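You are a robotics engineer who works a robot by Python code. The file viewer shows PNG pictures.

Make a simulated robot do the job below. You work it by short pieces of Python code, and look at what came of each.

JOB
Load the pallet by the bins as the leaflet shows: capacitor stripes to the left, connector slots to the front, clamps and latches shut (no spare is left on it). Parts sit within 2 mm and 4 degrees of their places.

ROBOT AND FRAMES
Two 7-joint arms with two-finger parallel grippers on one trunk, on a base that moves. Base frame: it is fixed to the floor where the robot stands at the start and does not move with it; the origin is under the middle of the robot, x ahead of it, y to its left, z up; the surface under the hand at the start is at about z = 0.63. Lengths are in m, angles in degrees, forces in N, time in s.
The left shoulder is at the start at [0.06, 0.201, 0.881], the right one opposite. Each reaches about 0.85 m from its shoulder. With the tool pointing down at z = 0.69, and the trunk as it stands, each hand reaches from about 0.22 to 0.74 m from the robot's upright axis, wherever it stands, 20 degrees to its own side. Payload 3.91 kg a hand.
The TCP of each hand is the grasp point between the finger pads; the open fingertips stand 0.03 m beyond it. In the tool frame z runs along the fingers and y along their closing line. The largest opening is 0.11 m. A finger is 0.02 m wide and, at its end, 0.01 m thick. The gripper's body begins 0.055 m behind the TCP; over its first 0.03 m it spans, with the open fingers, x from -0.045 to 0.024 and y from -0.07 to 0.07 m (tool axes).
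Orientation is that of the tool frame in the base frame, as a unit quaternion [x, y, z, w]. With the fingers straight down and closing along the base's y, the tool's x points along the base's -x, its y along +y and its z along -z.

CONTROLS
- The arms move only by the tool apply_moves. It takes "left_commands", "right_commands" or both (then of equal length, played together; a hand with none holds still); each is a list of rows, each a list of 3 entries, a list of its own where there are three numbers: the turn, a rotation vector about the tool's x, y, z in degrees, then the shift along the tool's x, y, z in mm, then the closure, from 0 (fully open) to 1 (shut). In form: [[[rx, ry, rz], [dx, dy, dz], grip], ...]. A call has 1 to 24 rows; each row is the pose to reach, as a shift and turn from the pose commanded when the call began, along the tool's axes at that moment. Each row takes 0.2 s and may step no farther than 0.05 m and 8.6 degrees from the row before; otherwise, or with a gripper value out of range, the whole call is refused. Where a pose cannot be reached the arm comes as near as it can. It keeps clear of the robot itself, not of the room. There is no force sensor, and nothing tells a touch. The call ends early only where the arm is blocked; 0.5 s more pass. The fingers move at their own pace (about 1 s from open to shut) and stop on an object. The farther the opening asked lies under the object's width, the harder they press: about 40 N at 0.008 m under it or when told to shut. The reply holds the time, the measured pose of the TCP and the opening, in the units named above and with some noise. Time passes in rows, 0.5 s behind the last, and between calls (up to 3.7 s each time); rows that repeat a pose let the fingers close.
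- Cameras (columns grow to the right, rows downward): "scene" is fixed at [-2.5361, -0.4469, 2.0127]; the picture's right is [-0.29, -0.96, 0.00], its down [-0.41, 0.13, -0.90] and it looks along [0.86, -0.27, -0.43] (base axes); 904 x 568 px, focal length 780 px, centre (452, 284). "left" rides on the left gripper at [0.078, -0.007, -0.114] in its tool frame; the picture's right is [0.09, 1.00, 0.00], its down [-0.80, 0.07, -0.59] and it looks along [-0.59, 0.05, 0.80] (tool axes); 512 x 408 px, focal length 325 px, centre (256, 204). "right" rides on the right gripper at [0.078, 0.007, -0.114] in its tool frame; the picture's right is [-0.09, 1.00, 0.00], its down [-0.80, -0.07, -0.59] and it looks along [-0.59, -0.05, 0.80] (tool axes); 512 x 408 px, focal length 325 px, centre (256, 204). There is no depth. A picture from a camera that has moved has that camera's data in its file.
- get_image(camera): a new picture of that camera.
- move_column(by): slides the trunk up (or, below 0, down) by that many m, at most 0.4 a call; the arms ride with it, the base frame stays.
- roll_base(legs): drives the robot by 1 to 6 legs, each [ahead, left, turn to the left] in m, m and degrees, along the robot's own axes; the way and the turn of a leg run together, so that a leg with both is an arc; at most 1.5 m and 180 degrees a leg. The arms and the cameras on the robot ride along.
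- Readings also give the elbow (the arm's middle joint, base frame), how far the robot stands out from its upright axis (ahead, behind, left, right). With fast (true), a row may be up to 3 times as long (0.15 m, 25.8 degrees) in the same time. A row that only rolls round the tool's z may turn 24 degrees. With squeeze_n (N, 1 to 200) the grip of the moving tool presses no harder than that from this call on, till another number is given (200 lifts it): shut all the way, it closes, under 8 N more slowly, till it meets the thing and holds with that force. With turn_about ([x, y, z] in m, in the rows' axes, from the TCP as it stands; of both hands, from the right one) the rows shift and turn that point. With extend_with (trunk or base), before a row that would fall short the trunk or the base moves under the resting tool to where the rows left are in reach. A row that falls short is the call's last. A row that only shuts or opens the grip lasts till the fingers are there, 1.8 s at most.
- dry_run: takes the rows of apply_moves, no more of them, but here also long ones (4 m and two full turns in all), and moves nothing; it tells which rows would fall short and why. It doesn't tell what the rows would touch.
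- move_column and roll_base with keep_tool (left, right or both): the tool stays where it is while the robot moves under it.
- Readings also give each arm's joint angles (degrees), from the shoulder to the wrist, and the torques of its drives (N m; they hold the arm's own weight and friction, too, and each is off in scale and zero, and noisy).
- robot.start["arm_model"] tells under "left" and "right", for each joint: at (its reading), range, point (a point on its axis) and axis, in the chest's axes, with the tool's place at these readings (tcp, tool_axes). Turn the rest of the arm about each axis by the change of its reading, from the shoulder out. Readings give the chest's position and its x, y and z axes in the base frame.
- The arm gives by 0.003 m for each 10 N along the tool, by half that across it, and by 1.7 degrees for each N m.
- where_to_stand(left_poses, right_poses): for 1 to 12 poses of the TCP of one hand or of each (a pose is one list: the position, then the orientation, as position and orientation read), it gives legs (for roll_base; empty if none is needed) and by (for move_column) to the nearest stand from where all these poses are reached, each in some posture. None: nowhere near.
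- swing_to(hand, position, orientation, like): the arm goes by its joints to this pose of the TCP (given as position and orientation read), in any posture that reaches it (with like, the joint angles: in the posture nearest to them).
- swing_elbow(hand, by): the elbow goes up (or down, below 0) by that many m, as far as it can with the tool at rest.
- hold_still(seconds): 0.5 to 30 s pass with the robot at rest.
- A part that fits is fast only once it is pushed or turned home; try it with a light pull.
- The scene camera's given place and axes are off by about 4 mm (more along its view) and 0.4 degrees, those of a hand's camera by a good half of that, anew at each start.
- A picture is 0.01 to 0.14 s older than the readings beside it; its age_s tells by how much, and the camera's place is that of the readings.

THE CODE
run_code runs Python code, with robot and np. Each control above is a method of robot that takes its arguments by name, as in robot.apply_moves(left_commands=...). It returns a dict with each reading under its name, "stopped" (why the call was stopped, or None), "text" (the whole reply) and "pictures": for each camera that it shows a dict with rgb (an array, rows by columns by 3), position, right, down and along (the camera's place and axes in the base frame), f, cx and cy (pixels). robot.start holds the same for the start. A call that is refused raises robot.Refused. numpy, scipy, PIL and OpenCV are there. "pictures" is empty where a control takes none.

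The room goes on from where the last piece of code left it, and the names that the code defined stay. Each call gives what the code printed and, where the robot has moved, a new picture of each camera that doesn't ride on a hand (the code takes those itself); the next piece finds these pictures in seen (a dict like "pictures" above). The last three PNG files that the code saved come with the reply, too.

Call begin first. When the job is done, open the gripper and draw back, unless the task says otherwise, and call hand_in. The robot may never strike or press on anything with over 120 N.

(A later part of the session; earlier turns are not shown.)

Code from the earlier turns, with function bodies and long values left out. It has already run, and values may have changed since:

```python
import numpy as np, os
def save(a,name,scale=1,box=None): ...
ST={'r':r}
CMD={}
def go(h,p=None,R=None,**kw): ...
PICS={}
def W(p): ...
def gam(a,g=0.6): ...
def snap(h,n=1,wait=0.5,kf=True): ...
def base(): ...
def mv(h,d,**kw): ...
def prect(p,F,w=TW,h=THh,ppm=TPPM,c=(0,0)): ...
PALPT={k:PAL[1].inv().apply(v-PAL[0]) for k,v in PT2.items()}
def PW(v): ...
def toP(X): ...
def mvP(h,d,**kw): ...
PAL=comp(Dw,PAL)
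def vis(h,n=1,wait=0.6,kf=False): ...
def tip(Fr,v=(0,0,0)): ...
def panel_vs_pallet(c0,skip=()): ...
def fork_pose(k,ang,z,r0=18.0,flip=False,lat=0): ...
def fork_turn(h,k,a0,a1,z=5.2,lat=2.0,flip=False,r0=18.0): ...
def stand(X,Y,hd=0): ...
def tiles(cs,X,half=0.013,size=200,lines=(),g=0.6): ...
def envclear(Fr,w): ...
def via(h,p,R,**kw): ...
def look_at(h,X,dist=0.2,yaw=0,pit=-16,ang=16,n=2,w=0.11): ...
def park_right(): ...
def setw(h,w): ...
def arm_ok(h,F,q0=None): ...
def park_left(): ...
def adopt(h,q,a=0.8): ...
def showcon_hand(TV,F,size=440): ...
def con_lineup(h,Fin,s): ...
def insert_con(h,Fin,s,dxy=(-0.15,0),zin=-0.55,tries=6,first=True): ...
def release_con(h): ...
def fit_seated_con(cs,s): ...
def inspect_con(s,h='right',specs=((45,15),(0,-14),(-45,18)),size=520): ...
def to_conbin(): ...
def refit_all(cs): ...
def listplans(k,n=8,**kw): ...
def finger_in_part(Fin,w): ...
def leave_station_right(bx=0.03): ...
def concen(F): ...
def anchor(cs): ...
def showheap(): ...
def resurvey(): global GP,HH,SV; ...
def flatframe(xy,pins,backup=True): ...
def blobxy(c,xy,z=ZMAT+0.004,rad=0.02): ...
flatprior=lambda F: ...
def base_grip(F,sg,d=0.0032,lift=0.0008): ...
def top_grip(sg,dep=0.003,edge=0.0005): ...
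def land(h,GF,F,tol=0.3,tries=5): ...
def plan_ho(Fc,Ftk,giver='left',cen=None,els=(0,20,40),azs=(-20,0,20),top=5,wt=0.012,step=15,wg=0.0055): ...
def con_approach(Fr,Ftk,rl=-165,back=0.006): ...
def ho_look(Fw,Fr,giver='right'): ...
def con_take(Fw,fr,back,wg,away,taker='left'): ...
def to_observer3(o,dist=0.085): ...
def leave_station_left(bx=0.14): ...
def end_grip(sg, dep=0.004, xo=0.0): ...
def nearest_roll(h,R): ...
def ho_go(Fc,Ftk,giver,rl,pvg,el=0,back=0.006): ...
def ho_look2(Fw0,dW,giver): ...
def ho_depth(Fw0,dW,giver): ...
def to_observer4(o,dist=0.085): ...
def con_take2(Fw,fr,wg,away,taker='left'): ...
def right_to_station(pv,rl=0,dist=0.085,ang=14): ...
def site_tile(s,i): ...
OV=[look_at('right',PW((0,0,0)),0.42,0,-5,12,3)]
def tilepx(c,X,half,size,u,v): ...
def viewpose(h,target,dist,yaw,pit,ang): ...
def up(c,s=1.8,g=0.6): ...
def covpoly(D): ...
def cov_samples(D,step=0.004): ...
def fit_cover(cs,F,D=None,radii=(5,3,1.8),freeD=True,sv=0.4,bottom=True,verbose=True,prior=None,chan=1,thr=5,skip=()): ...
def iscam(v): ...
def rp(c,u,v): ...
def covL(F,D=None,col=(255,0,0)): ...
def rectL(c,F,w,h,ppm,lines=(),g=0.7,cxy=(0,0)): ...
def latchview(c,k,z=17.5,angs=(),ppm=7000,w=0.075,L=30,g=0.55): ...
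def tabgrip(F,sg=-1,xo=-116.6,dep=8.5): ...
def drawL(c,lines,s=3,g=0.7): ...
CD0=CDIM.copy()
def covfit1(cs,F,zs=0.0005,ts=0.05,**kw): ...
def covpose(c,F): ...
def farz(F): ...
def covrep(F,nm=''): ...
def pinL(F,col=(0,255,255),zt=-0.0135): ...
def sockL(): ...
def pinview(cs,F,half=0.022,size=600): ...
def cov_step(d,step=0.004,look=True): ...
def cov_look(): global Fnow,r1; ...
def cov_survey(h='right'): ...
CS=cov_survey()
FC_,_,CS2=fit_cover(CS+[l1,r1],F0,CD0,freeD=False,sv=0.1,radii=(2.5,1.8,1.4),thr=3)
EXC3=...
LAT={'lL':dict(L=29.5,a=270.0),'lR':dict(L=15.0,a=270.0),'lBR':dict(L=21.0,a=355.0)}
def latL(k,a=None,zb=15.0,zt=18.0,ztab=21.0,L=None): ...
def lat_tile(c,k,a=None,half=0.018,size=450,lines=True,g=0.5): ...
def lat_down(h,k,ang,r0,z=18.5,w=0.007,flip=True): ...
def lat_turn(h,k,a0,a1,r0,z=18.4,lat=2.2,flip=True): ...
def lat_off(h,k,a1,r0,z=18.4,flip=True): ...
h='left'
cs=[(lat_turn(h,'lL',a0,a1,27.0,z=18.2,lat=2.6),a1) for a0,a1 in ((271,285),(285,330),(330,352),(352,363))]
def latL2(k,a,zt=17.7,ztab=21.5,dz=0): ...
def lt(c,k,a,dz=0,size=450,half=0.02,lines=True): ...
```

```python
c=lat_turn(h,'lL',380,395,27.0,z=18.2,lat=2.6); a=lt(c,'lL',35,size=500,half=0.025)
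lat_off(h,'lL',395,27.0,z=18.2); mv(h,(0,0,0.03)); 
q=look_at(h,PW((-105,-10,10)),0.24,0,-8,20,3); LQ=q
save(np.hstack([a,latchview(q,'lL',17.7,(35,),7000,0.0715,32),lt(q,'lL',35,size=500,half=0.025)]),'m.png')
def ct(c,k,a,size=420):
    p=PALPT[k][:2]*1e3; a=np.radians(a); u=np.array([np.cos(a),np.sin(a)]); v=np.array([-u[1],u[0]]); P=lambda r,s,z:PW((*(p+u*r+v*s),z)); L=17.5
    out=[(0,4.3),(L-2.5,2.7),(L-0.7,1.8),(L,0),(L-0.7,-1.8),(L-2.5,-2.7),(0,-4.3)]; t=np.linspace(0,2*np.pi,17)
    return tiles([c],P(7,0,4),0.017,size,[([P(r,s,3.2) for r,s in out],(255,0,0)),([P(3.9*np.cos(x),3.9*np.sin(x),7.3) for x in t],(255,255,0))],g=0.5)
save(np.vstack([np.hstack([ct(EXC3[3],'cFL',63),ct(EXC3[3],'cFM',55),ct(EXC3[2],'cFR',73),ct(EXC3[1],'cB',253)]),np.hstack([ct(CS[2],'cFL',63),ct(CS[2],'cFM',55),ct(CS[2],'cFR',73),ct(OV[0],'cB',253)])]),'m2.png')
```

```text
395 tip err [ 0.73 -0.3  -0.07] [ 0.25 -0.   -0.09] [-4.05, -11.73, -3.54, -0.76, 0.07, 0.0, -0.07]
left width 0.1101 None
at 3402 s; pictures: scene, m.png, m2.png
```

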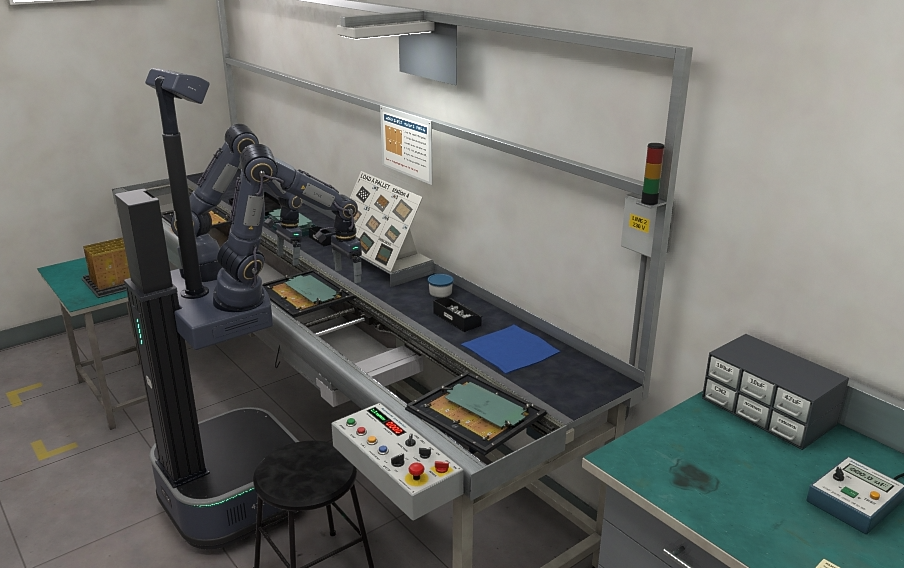

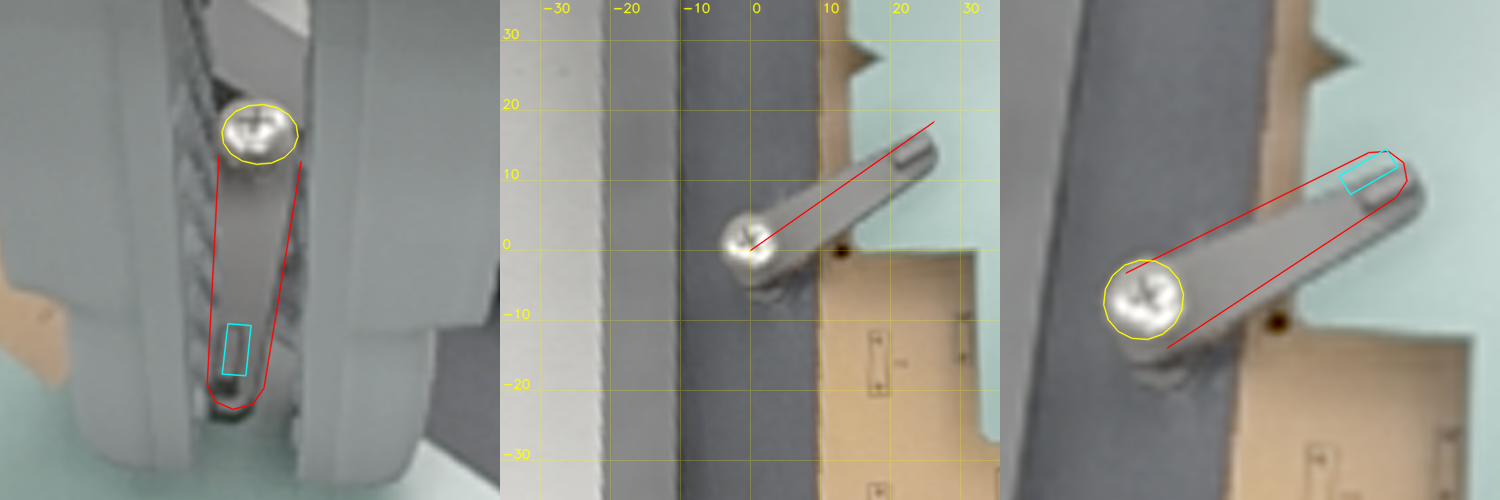

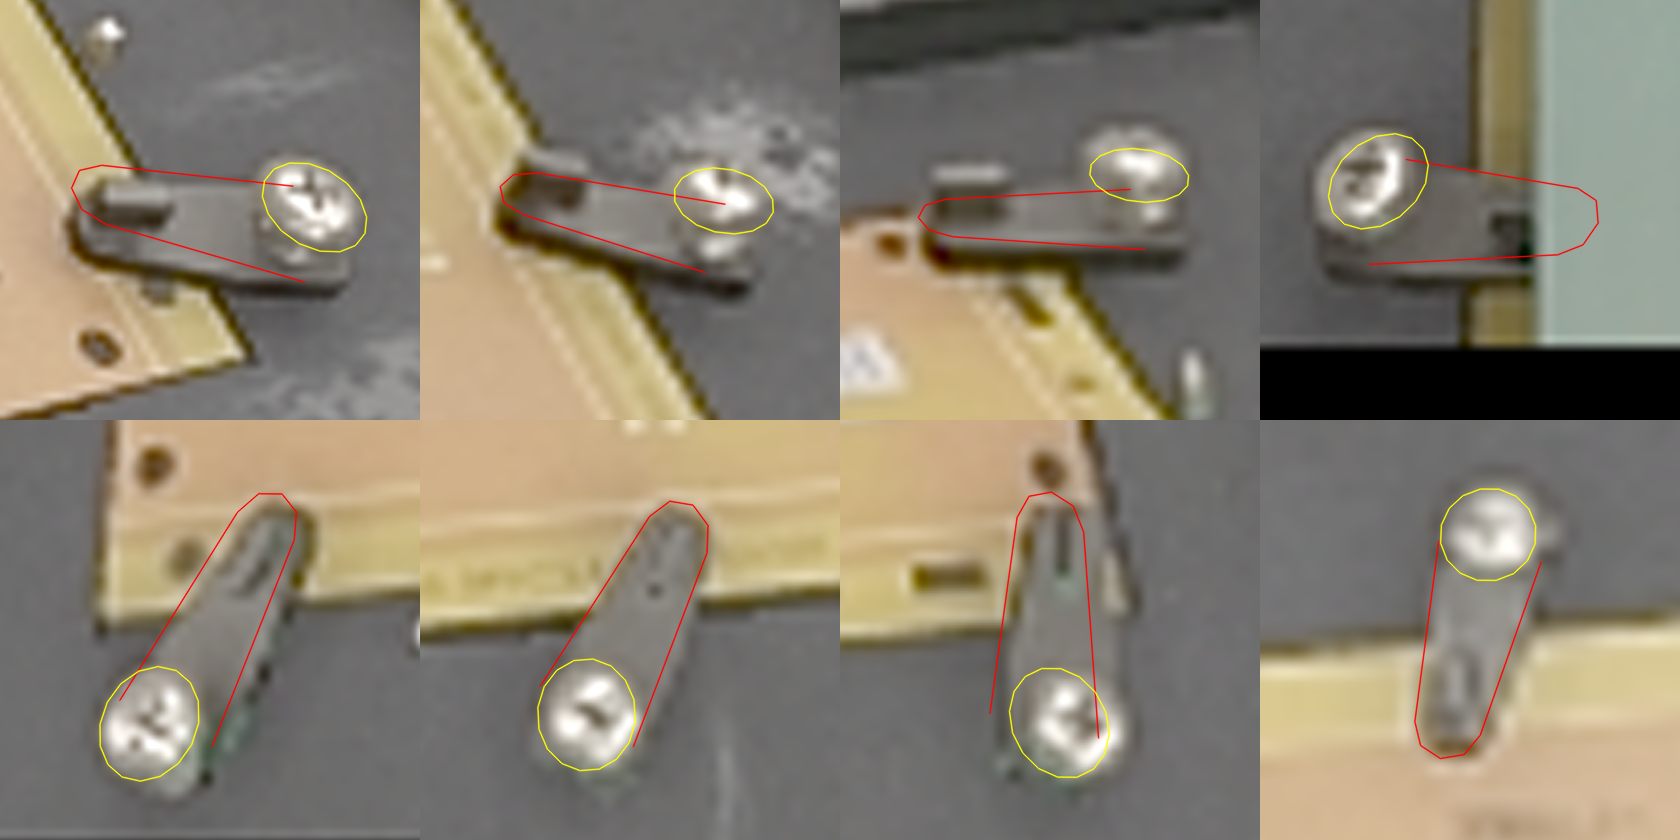

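```python
def rv(c,k,z,angs,w=0.045,ppm=10000,L=20):
    p=PALPT[k][:2]*1e3; a=np.radians(angs[0]); cx=0.007*np.array([np.cos(a),np.sin(a)]); F=(PW((p[0],p[1],z)),PAL[1]); ls=[]
    for an in angs:
        u=np.array([np.cos(np.radians(an)),np.sin(np.radians(an))]); ls.append(([PW((*(p+u*L),z)),PW((*(p+u*(L+6)),z))],(255,0,0)))
    ls.append(([PW((p[0]-0.6,p[1],z)),PW((p[0]+0.6,p[1],z))],(0,255,255))); ls.append(([PW((p[0],p[1]-0.6,z)),PW((p[0],p[1]+0.6,z))],(0,255,255)))
    return rectL(c,F,w,w,ppm,ls,0.5,tuple(cx))
o1=[rv(EXC3[3],'cFL',2.5,(65,55,75)),rv(EXC3[3],'cFM',2.5,(55,45,65)),rv(EXC3[2],'cFM',2.5,(55,45,65)),rv(EXC3[2],'cFR',2.5,(75,65,85))]
o2=[rv(LQ,'cFL',2.5,(65,55,75)),rv(CS[2],'cFL',2.5,(65,55,75)),rv(CS[2],'cFM',2.5,(55,45,65)),rv(CS[2],'cFR',2.5,(75,65,85))]
save(np.vstack([np.hstack(o1),np.hstack(o2)]),'m.png')
for k in ('cell20','cell21','cell22','cell02'): print(k,type(PICS[k]),W(np.array(PICS[k]['position'])).round(2))
save(np.hstack([up(PICS[k],1.8,0.9) for k in ('cell21','cell22')]),'m2.png')
```

```text
cell20 <class 'dict'> [-0.04  0.77  0.98]
cell21 <class 'dict'> [0.09 0.77 0.98]
cell22 <class 'dict'> [0.23 0.77 0.98]
cell02 <class 'dict'> [0.23 0.87 1.14]
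at 3402 s; pictures: m.png, m2.png
```

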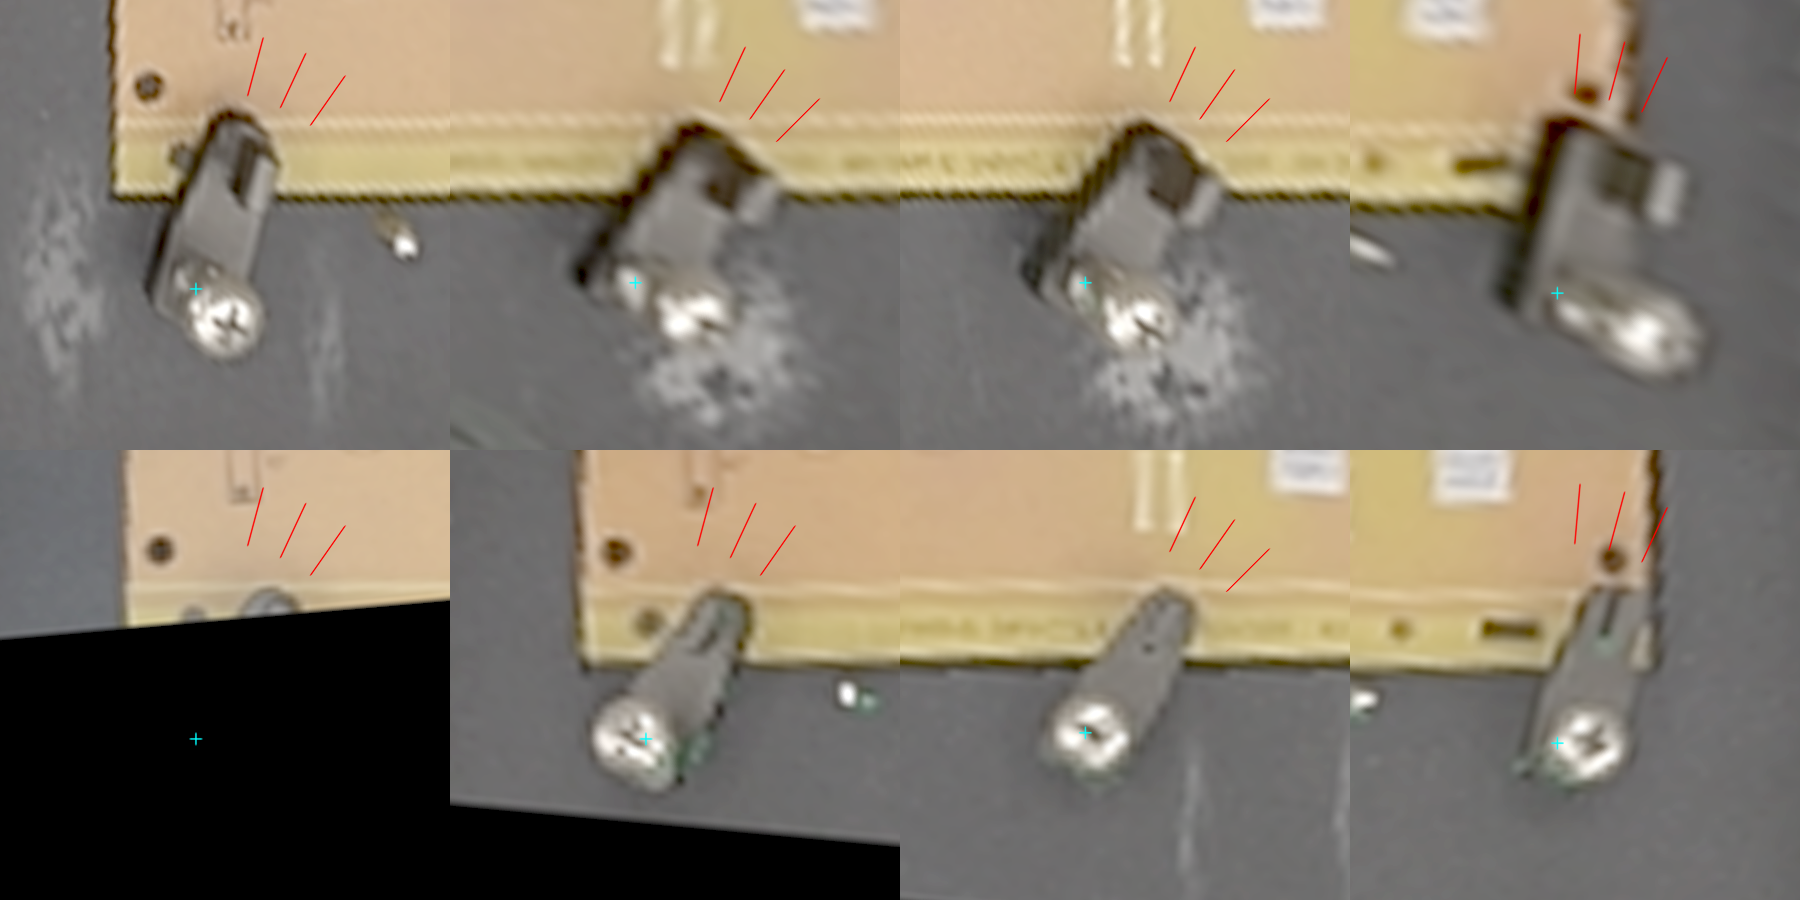

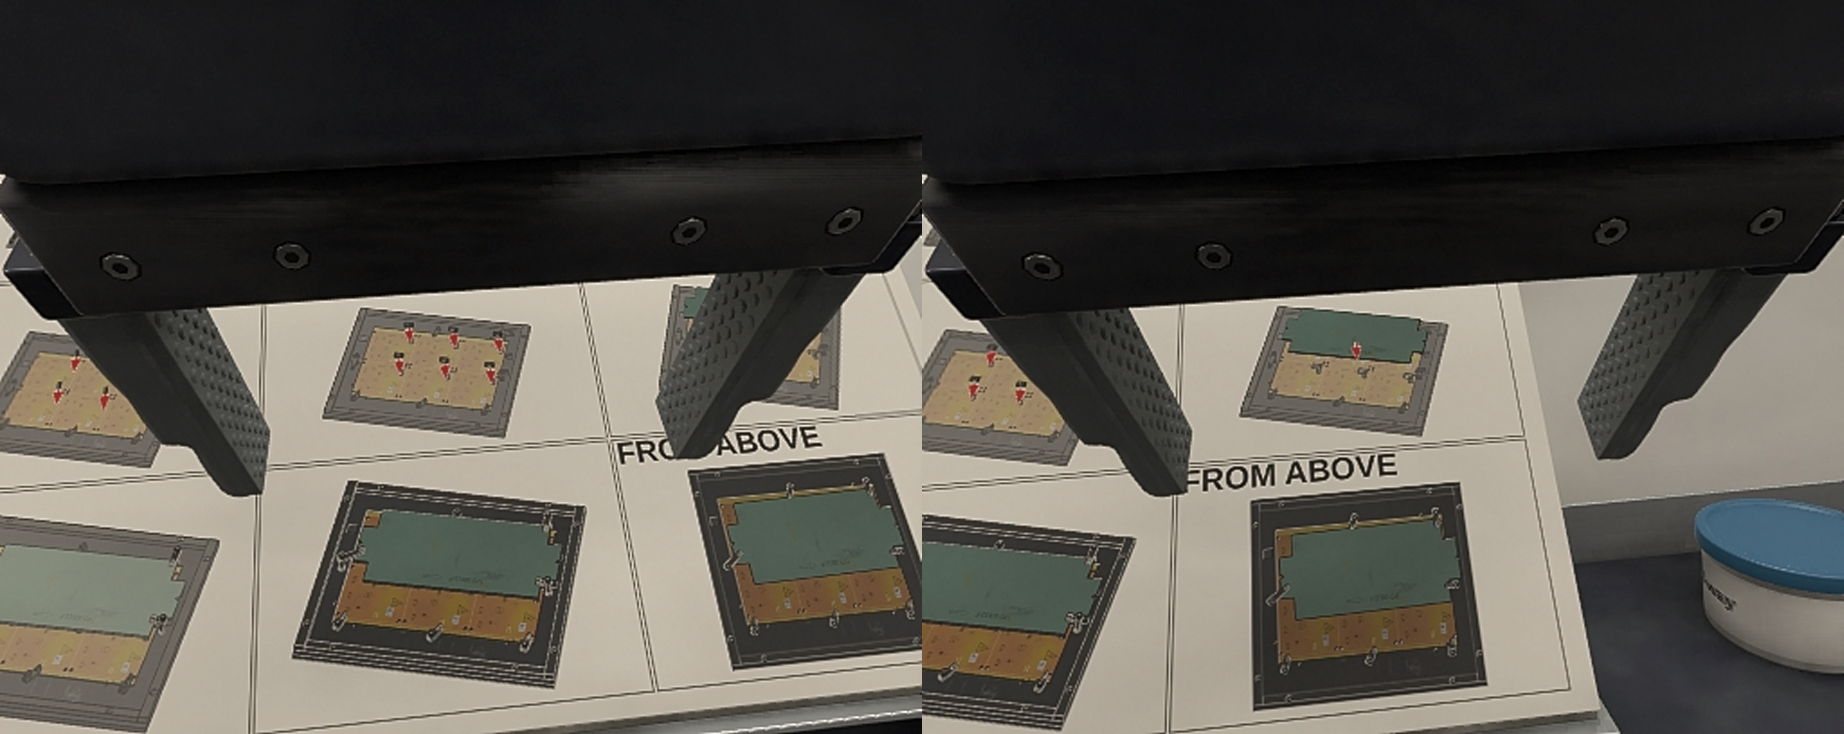

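```python
h='left'
def nudge(h,k,a0,a1,r0,z,lat,flip,w=0.007):
    F=fork_pose(k,a0,z+45,r0,flip); via(h,*F,step=0.025,astep=6); setw(h,w); snap(h); wa=ST['r'][h+'_width']*1e3
    go(h,*fork_pose(k,a0,z+9,r0,flip),step=0.01); c=vis(h,2,kf=True); ok='e' in c
    if ok: print('vis-cmd',(toP(tip(c['tool']))-toP(tip(CMD[h]))).round(2)); adopt(h,c,0.7)
    go(h,*fork_pose(k,a0,z,r0,flip),step=0.003); c0=vis(h,2,0.4)
    c=fork_turn(h,k,a0,a1,z=z,lat=wa/2-lat,flip=flip,r0=r0)
    mvP(h,(0,0,7),step=0.002); mvP(h,(0,0,40),step=0.015); setw(h,0.11); return c0,c
c0,c1=nudge(h,'lL',31.5,35.5,27.0,18.7,1.2,True)
q=look_at(h,PW((-112,-5,10)),0.22,0,-12,16,3)
a=np.hstack([lt(c0,'lL',31.5,size=450,half=0.025),lt(c1,'lL',35.5,size=450,half=0.025),rv(q,'lL',17.5,(35,25,45),0.075,6000,31)])
c0,c1=nudge(h,'cFL',60,67,18.0,5.5,1.4,False)
q2=look_at(h,PW((-106,-85,3)),0.22,0,-12,16,3)
save(np.vstack([a,np.hstack([ct(c0,'cFL',60,450),ct(c1,'cFL',67,450),rv(q2,'cFL',2.5,(65,55,75))])]),'m.png')
```

```text
left width 0.0066 None
vis-cmd [ 0.05 -0.73 -0.56]
35.5 tip err [-0.24 -0.01 -0.47] [-0.16  0.27 -0.03] [-4.16, -11.66, -3.62, -1.31, 0.12, -0.09, -0.09]
left width 0.1101 None
few matches 5
left width 0.0076 None
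vis-cmd [-0.13 -0.16 -0.27]
67 tip err [-0.35  0.24 -0.24] [-0.37  0.2  -0.35] [-3.97, -9.42, -0.09, -0.27, 0.08, 0.0, 0.0]
left width 0.1098 None
at 3437 s; pictures: scene, m.png
```

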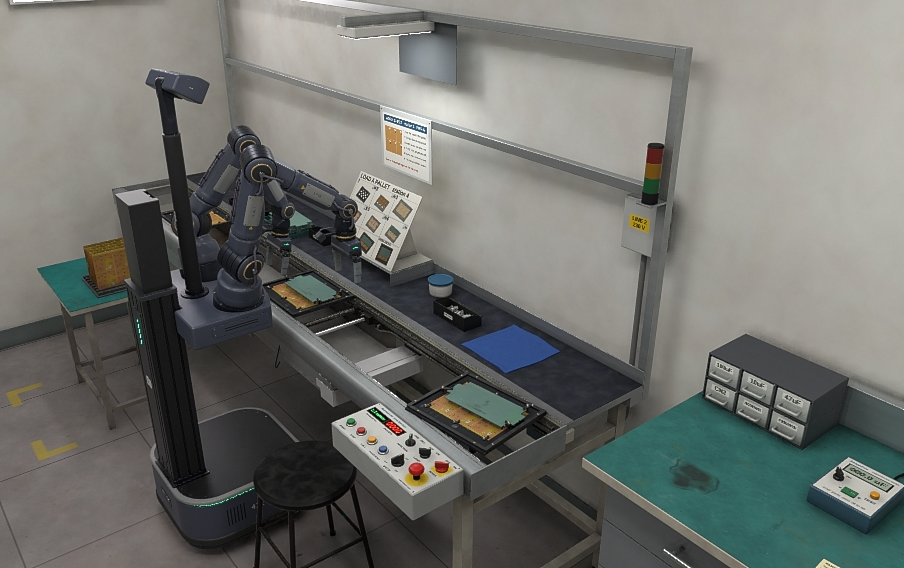

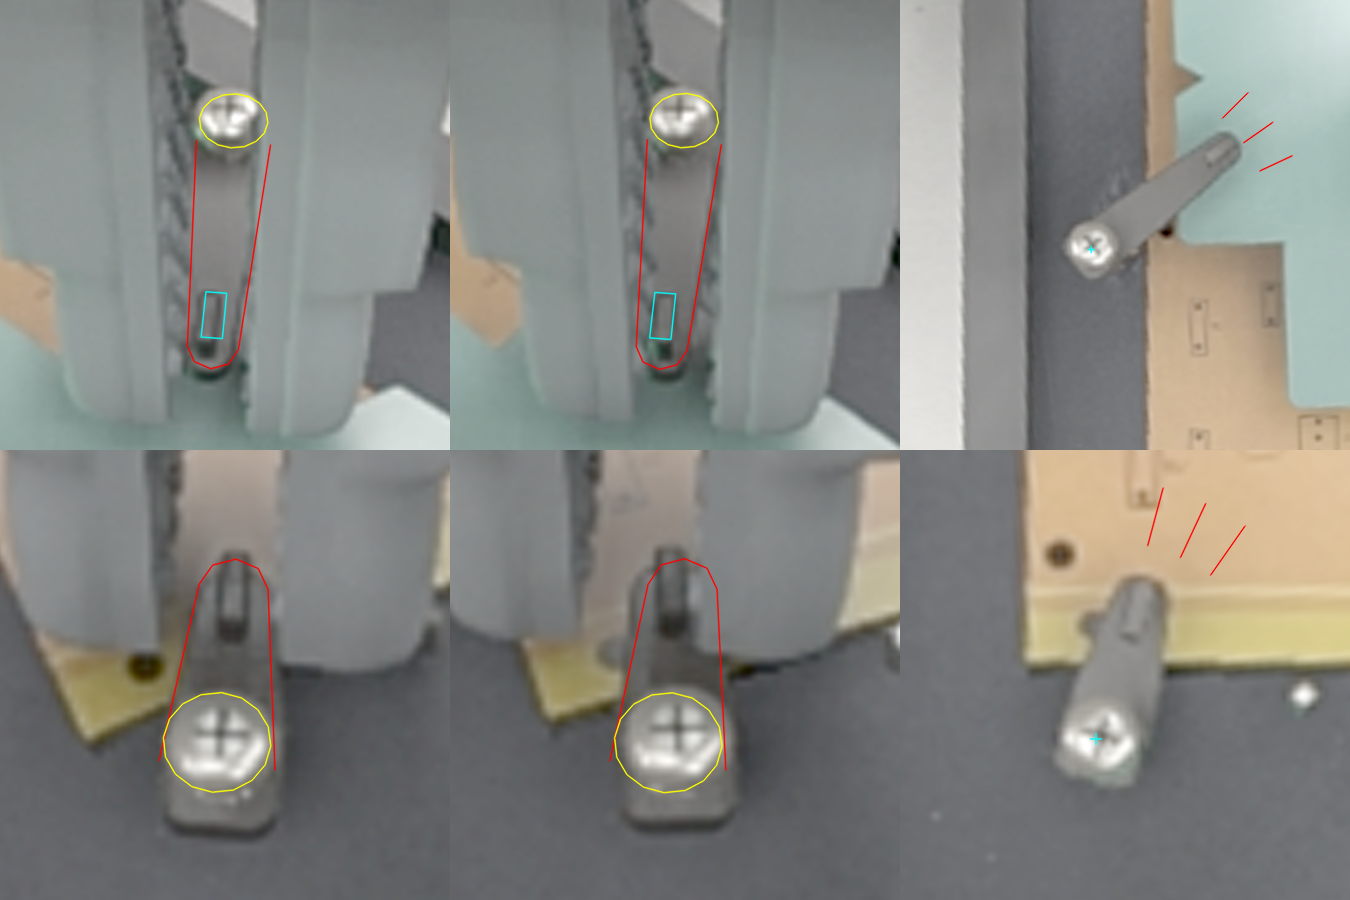

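```python
park_left(); h='right'
c0,c1=nudge(h,'lR',186.5,182.5,16.8,18.6,1.1,True)
q=look_at(h,PW((115,-22,10)),0.24,0,-12,20,3)
a=np.hstack([lt(c0,'lR',186.5,size=450),lt(c1,'lR',182.5,size=450),rv(q,'lR',17.5,(180,170,190),0.045,10000,16)])
c0,c1=nudge(h,'lBR',276.5,273,20.0,18.3,1.1,True)
q2=look_at(h,PW((105,80,15)),0.2,0,-12,16,3)
save(np.vstack([a,np.hstack([lt(c0,'lBR',276.5,size=450),lt(c1,'lBR',273,size=450),rv(q2,'lBR',17.5,(270,260,280),0.045,10000,22)])]),'m.png')
```

```text
right width 0.0067 None
vis-cmd [ 0.25 -0.49  0.31]
182.5 tip err [-0.22 -0.12 -0.19] [0.27 0.52 0.11] [-5.91, -13.91, -1.1, -3.15, -0.07, -0.3, -0.1]
right width 0.11 None
right width 0.0074 None
few matches 0
few matches 0
few matches 0
273 tip err [ 0.07 -0.03  0.  ] [0.01 0.15 0.04] [-7.63, -15.89, 0.56, -4.4, 0.04, -0.26, -0.1]
right width 0.1099 None
few matches 0
at 3472 s; pictures: scene, m.png
```

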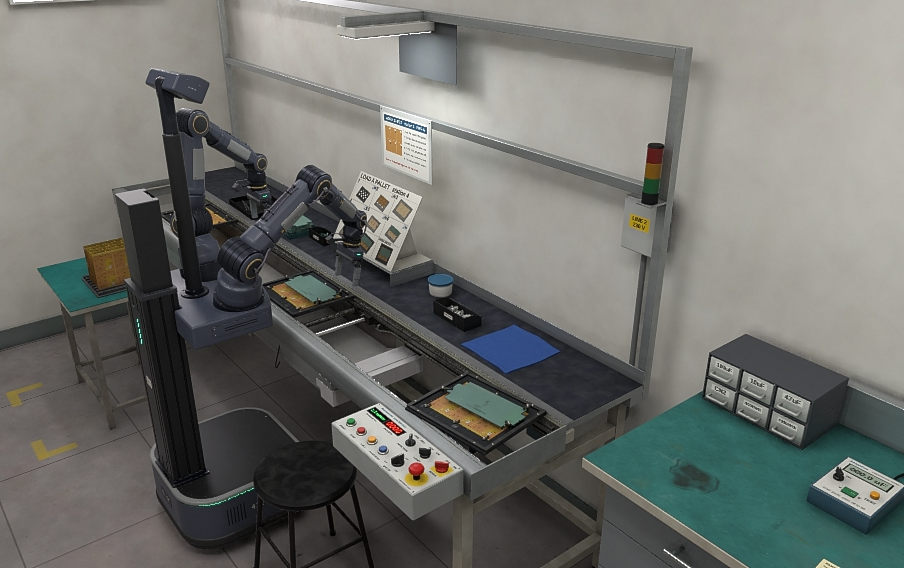

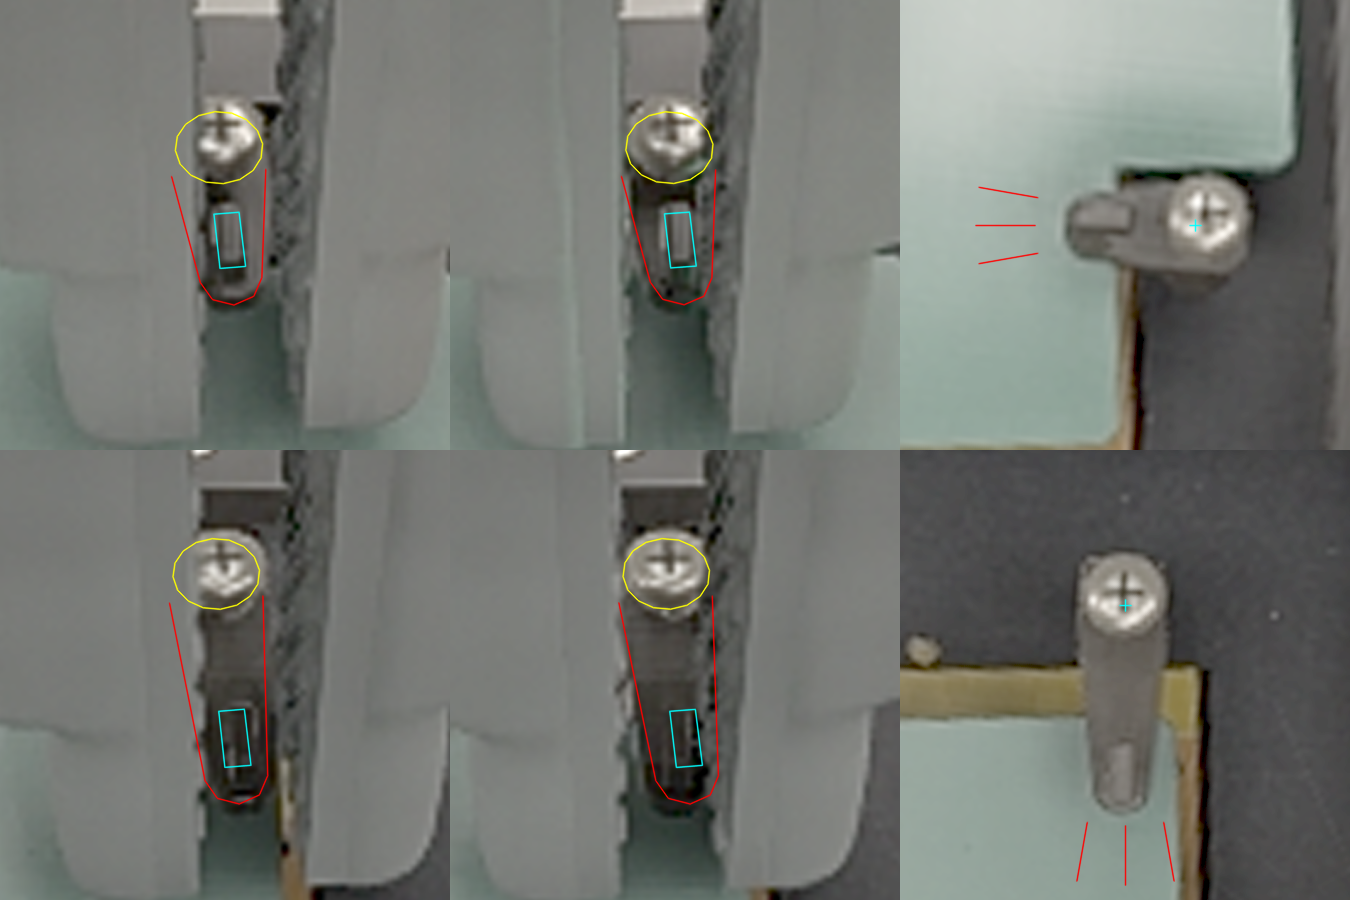

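```python
CS=cov_survey(); print([len(c.get('e',[])) for c in CS])
FC2,_,CS2=fit_cover(CS,FC_,CD0,freeD=False,sv=0.1,radii=(2.5,1.8,1.4),thr=3); covrep(FC2); print('cover',toP(FC2[0]).round(2),(PAL[1].inv()*FC2[1]).as_rotvec(degrees=True).round(2))
panel_vs_pallet(CS[2])
Fz=(PW((0,0,10.0)),PAL[1]); save(gam(prect(CS[2],Fz,0.32,0.25,4600),0.7).astype(np.uint8),'m.png')
V=viewpose('right',W(PW((75,-20,6))),0.25,75,52,20); print(W(tip(V)).round(3),arm_ok('right',V),round(envclear(V,0.11)*1e3))
V=viewpose('right',W(PW((30,-20,6))),0.27,40,50,20); print(W(tip(V)).round(3),arm_ok('right',V),round(envclear(V,0.11)*1e3))
```

```text
[31, 40, 42, 43, 29]
n [ 84 142 159 143 113] res 0.12 bias -0.11 centre [145.4 691.  774.7] rot [-0.05  0.08  1.19] dims [105.    55.   123.   -26.75  26.75   0.  ] shifts [[-0.1, 0.0, -0.1], [0.0, 0.1, 0.1], [0.0, -0.0, 0.1], [-0.0, -0.0, 0.0], [0.0, -0.1, -0.0]]
 pin end [-0.12 -0.59  0.33] held end [-0.12 -0.68  0.25] rot [ 0.   -0.02  0.02]
cover [10.38 22.07 14.79] [ 0.   -0.02  0.88]
sBL [ 1.16 -1.43]; sBR [ 0.38 -1.65]; sRB [ 0.59 -0.77]; sRF [ 1.08 -0.43]; cB [ 0.84 -0.56]; lBR [ 0.37 -0.79]; lR [ 0.9 -0.2]; lL [ 0.6  -0.06]; cFM [ 0.63 -0.41]; cFR [ 0.99 -0.46]; cFL [ 0.35 -0.  ]; 
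panel centre in pallet [-0.61  0.76]
[0.286 0.636 0.816] (np.True_, np.float64(23.08568313047614), array([0.4329, 0.6033, 1.2707]), array([ -5.2895,  51.542 , -33.3815, 128.9143, -89.6506, -58.348 ,  -1.358 ])) 41
[0.231 0.582 0.826] (np.False_, np.float64(0.0), array([0.264 , 0.6099, 1.2285]), array([-31.992 ,  70.4932, -22.7129, 152.    , -15.4304, -85.6234,  -8.0393])) 51
at 3485 s; pictures: scene, m.png
```

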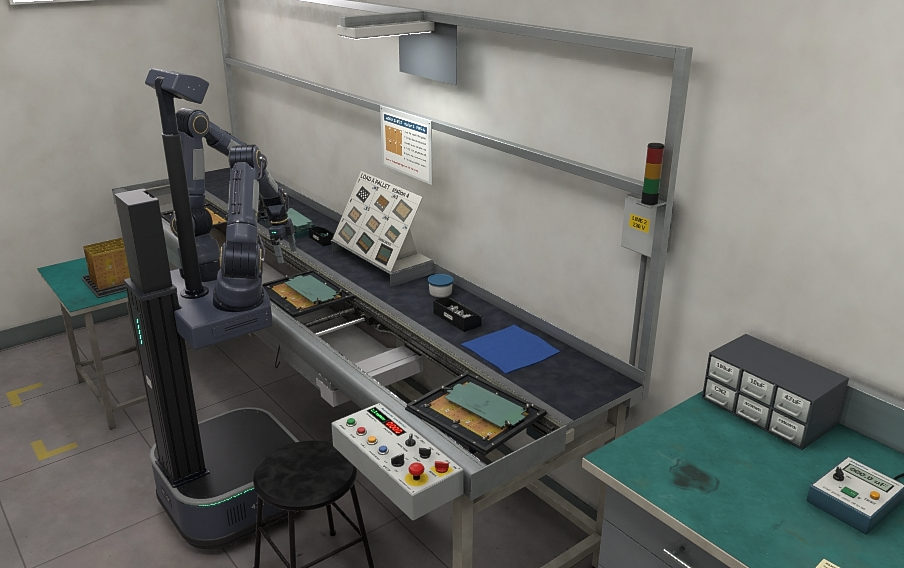

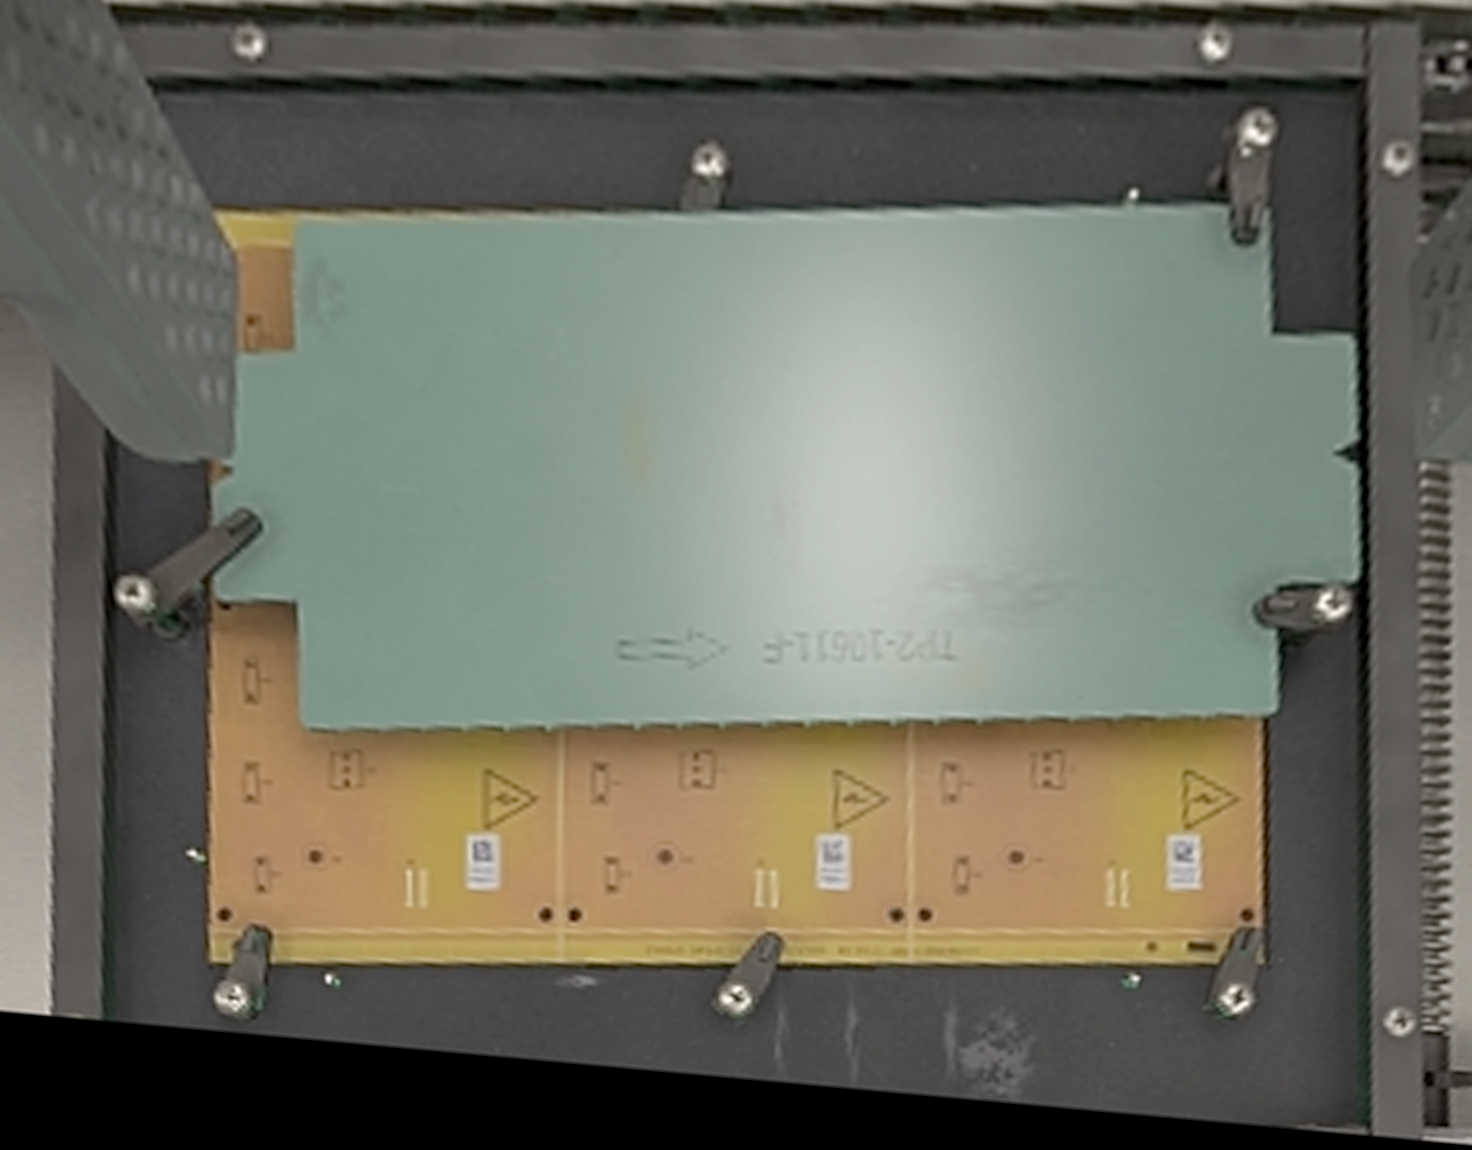

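```python
r = robot.hold_still(seconds=0.5)
print(r['text'])
```

```text
time: 3485.6
left_position: [0.3431, -0.5525, 0.9979]
left_orientation: [0.564, 0.826, -0.001, 0.001]
left_width: 0.1098
left_joint angles: [-54.1, 17.7, -73.0, 116.1, -2.8, 52.2, -15.6]
left_joint torques: [-2.55, -0.88, 0.19, -4.42, 0.1, 0.03, -0.07]
left_elbow: [0.1903, -0.353, 1.3948]
right_position: [0.1976, -0.6217, 0.9067]
right_orientation: [0.856, 0.512, -0.06, 0.035]
right_width: 0.1099
right_joint angles: [-63.6, 60.0, -19.5, 88.0, -4.6, 50.9, 103.0]
right_joint torques: [-5.29, -17.22, -1.06, -7.16, -0.14, -0.09, -0.08]
right_elbow: [-0.0151, -0.5095, 1.3127]
trunk travel left (down, up): [-0.508, 0.082]
robot x, y, heading: [-0.0685, -0.3269, -68.7]
stands out: [0.434, 0.287, 0.371, 0.295]
chest position: [-0.0684, -0.3283, 1.0642]
chest axes: [[0.3651, -0.9309, -0.0014], [0.9309, 0.3651, -0.0012], [0.0016, -0.0009, 1.0]]
at 3486 s; pictures: scene
```

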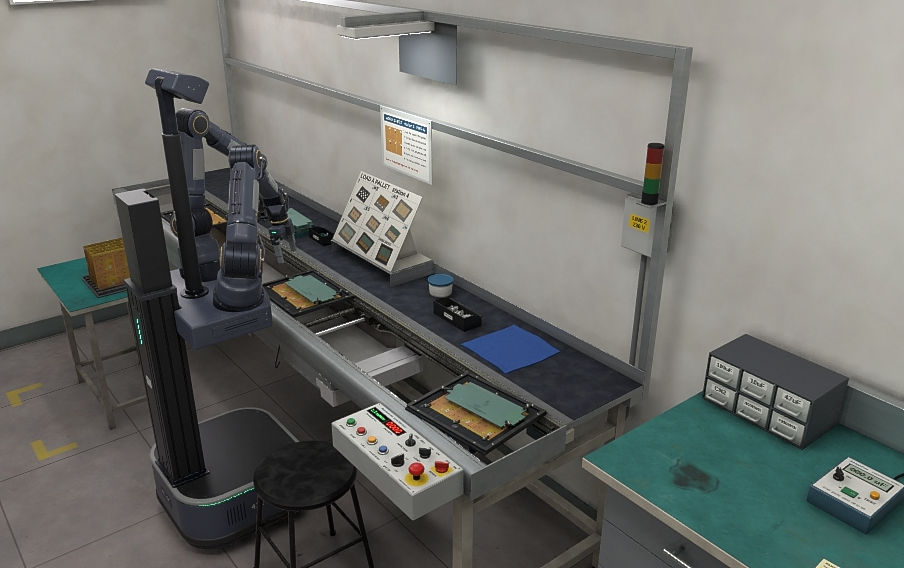

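```python
from PIL import Image
im = robot.get_image(camera='right')
p = im['pictures']['right']
Image.fromarray(np.asarray(p['rgb']).astype(np.uint8)).resize((1024,816), Image.LANCZOS).save('last_right.png')
park_right()
print(base())
r = robot.hold_still(seconds=0.5)
print(r['text'])
```

```text
[ 0.1831  0.2794 -0.1   ]
time: 3490.9
left_position: [0.3409, -0.5528, 0.9993]
left_orientation: [0.564, 0.826, 0.0, 0.001]
left_width: 0.1098
left_joint angles: [-54.0, 17.8, -73.0, 116.1, -2.7, 52.2, -15.7]
left_joint torques: [-2.76, -1.25, -0.07, -4.36, 0.07, -0.02, -0.08]
left_elbow: [0.1935, -0.3565, 1.394]
right_position: [-0.2457, -0.7822, 0.9998]
right_orientation: [0.563, 0.826, 0.001, 0.002]
right_width: 0.1099
right_joint angles: [-15.0, 7.5, -31.1, 114.2, -18.6, 55.1, -5.8]
right_joint torques: [-4.23, -5.51, 0.54, -7.28, -0.04, -0.11, -0.09]
right_elbow: [-0.3186, -0.5331, 1.384]
trunk travel left (down, up): [-0.508, 0.082]
robot x, y, heading: [-0.0685, -0.3269, -68.7]
stands out: [0.411, 0.287, 0.37, 0.4]
chest position: [-0.0705, -0.3269, 1.0638]
chest axes: [[0.3651, -0.9309, -0.0012], [0.9309, 0.3651, 0.0002], [0.0003, -0.0012, 1.0]]
at 3491 s; pictures: scene, last_right.png
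```

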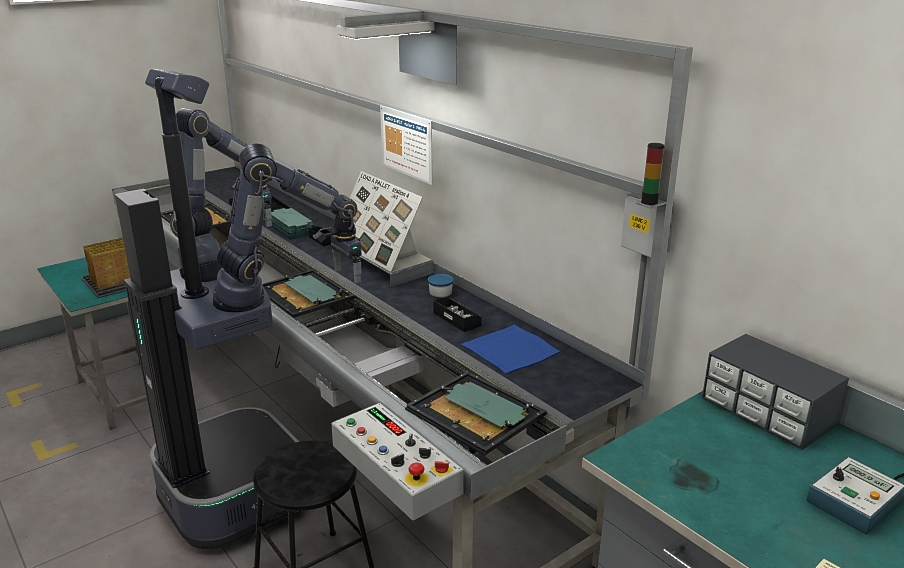

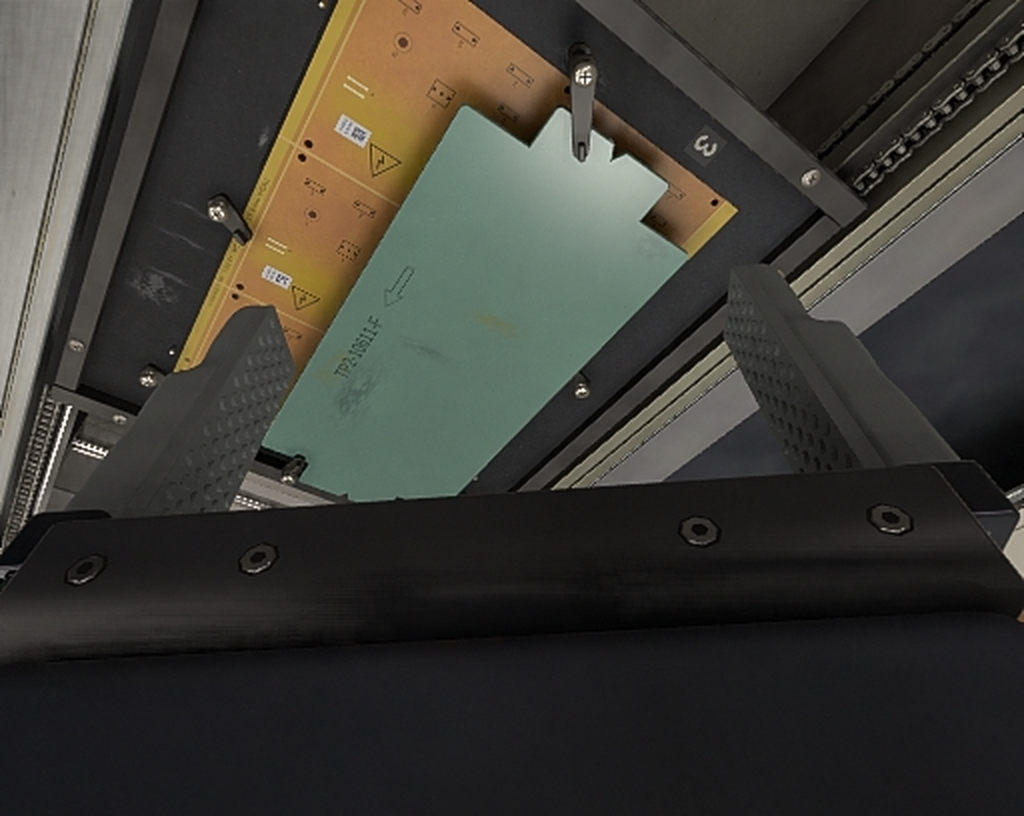

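```python
r = stand(0.10,0.18)
print(base())
r = robot.hold_still(seconds=1.0)
print(r['text'], r['stopped'])
```

```text
base [ 0.1015  0.1823 -0.2   ] None
[ 0.1015  0.1823 -0.2   ]
time: 3493.8
left_position: [0.3826, -0.4305, 0.9998]
left_orientation: [0.564, 0.826, 0.0, 0.001]
left_width: 0.1098
left_joint angles: [-54.0, 17.8, -73.0, 116.1, -2.7, 52.2, -15.7]
left_joint torques: [-2.81, -1.04, 0.44, -4.53, 0.09, 0.0, -0.05]
left_elbow: [0.2323, -0.2315, 1.3951]
right_position: [-0.2062, -0.6596, 0.9998]
right_orientation: [0.563, 0.826, 0.001, 0.002]
right_width: 0.1099
right_joint angles: [-15.0, 7.5, -31.2, 114.2, -18.6, 55.1, -5.8]
right_joint torques: [-4.26, -5.66, 0.58, -7.35, -0.03, -0.09, -0.08]
right_elbow: [-0.276, -0.412, 1.3824]
trunk travel left (down, up): [-0.508, 0.082]
robot x, y, heading: [-0.028, -0.2069, -68.8]
stands out: [0.411, 0.287, 0.37, 0.4]
chest position: [-0.0288, -0.2058, 1.0635]
chest axes: [[0.3652, -0.9309, -0.0013], [0.9309, 0.3652, 0.0002], [0.0003, -0.0012, 1.0]] None
at 3494 s; pictures: scene
```

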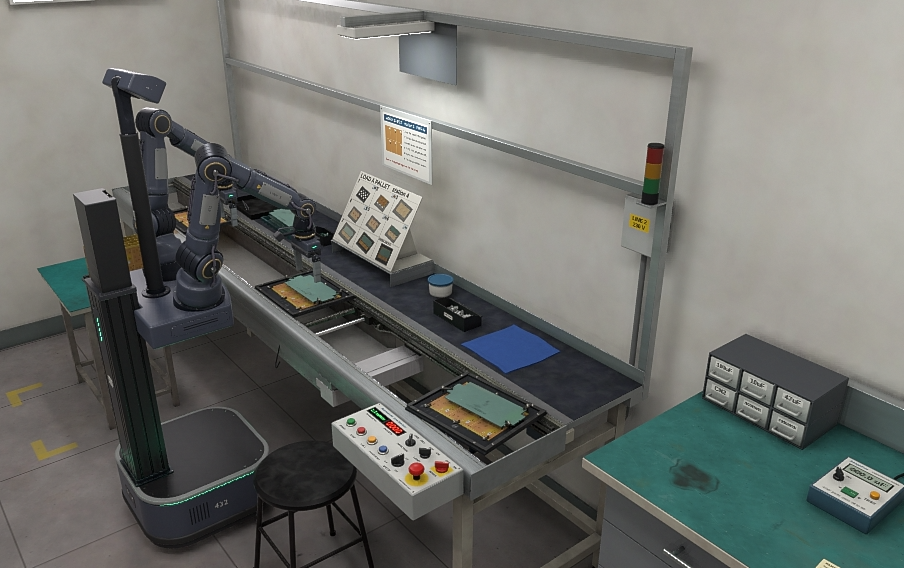

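Request:
hand_in()

```text
Handed in.
```

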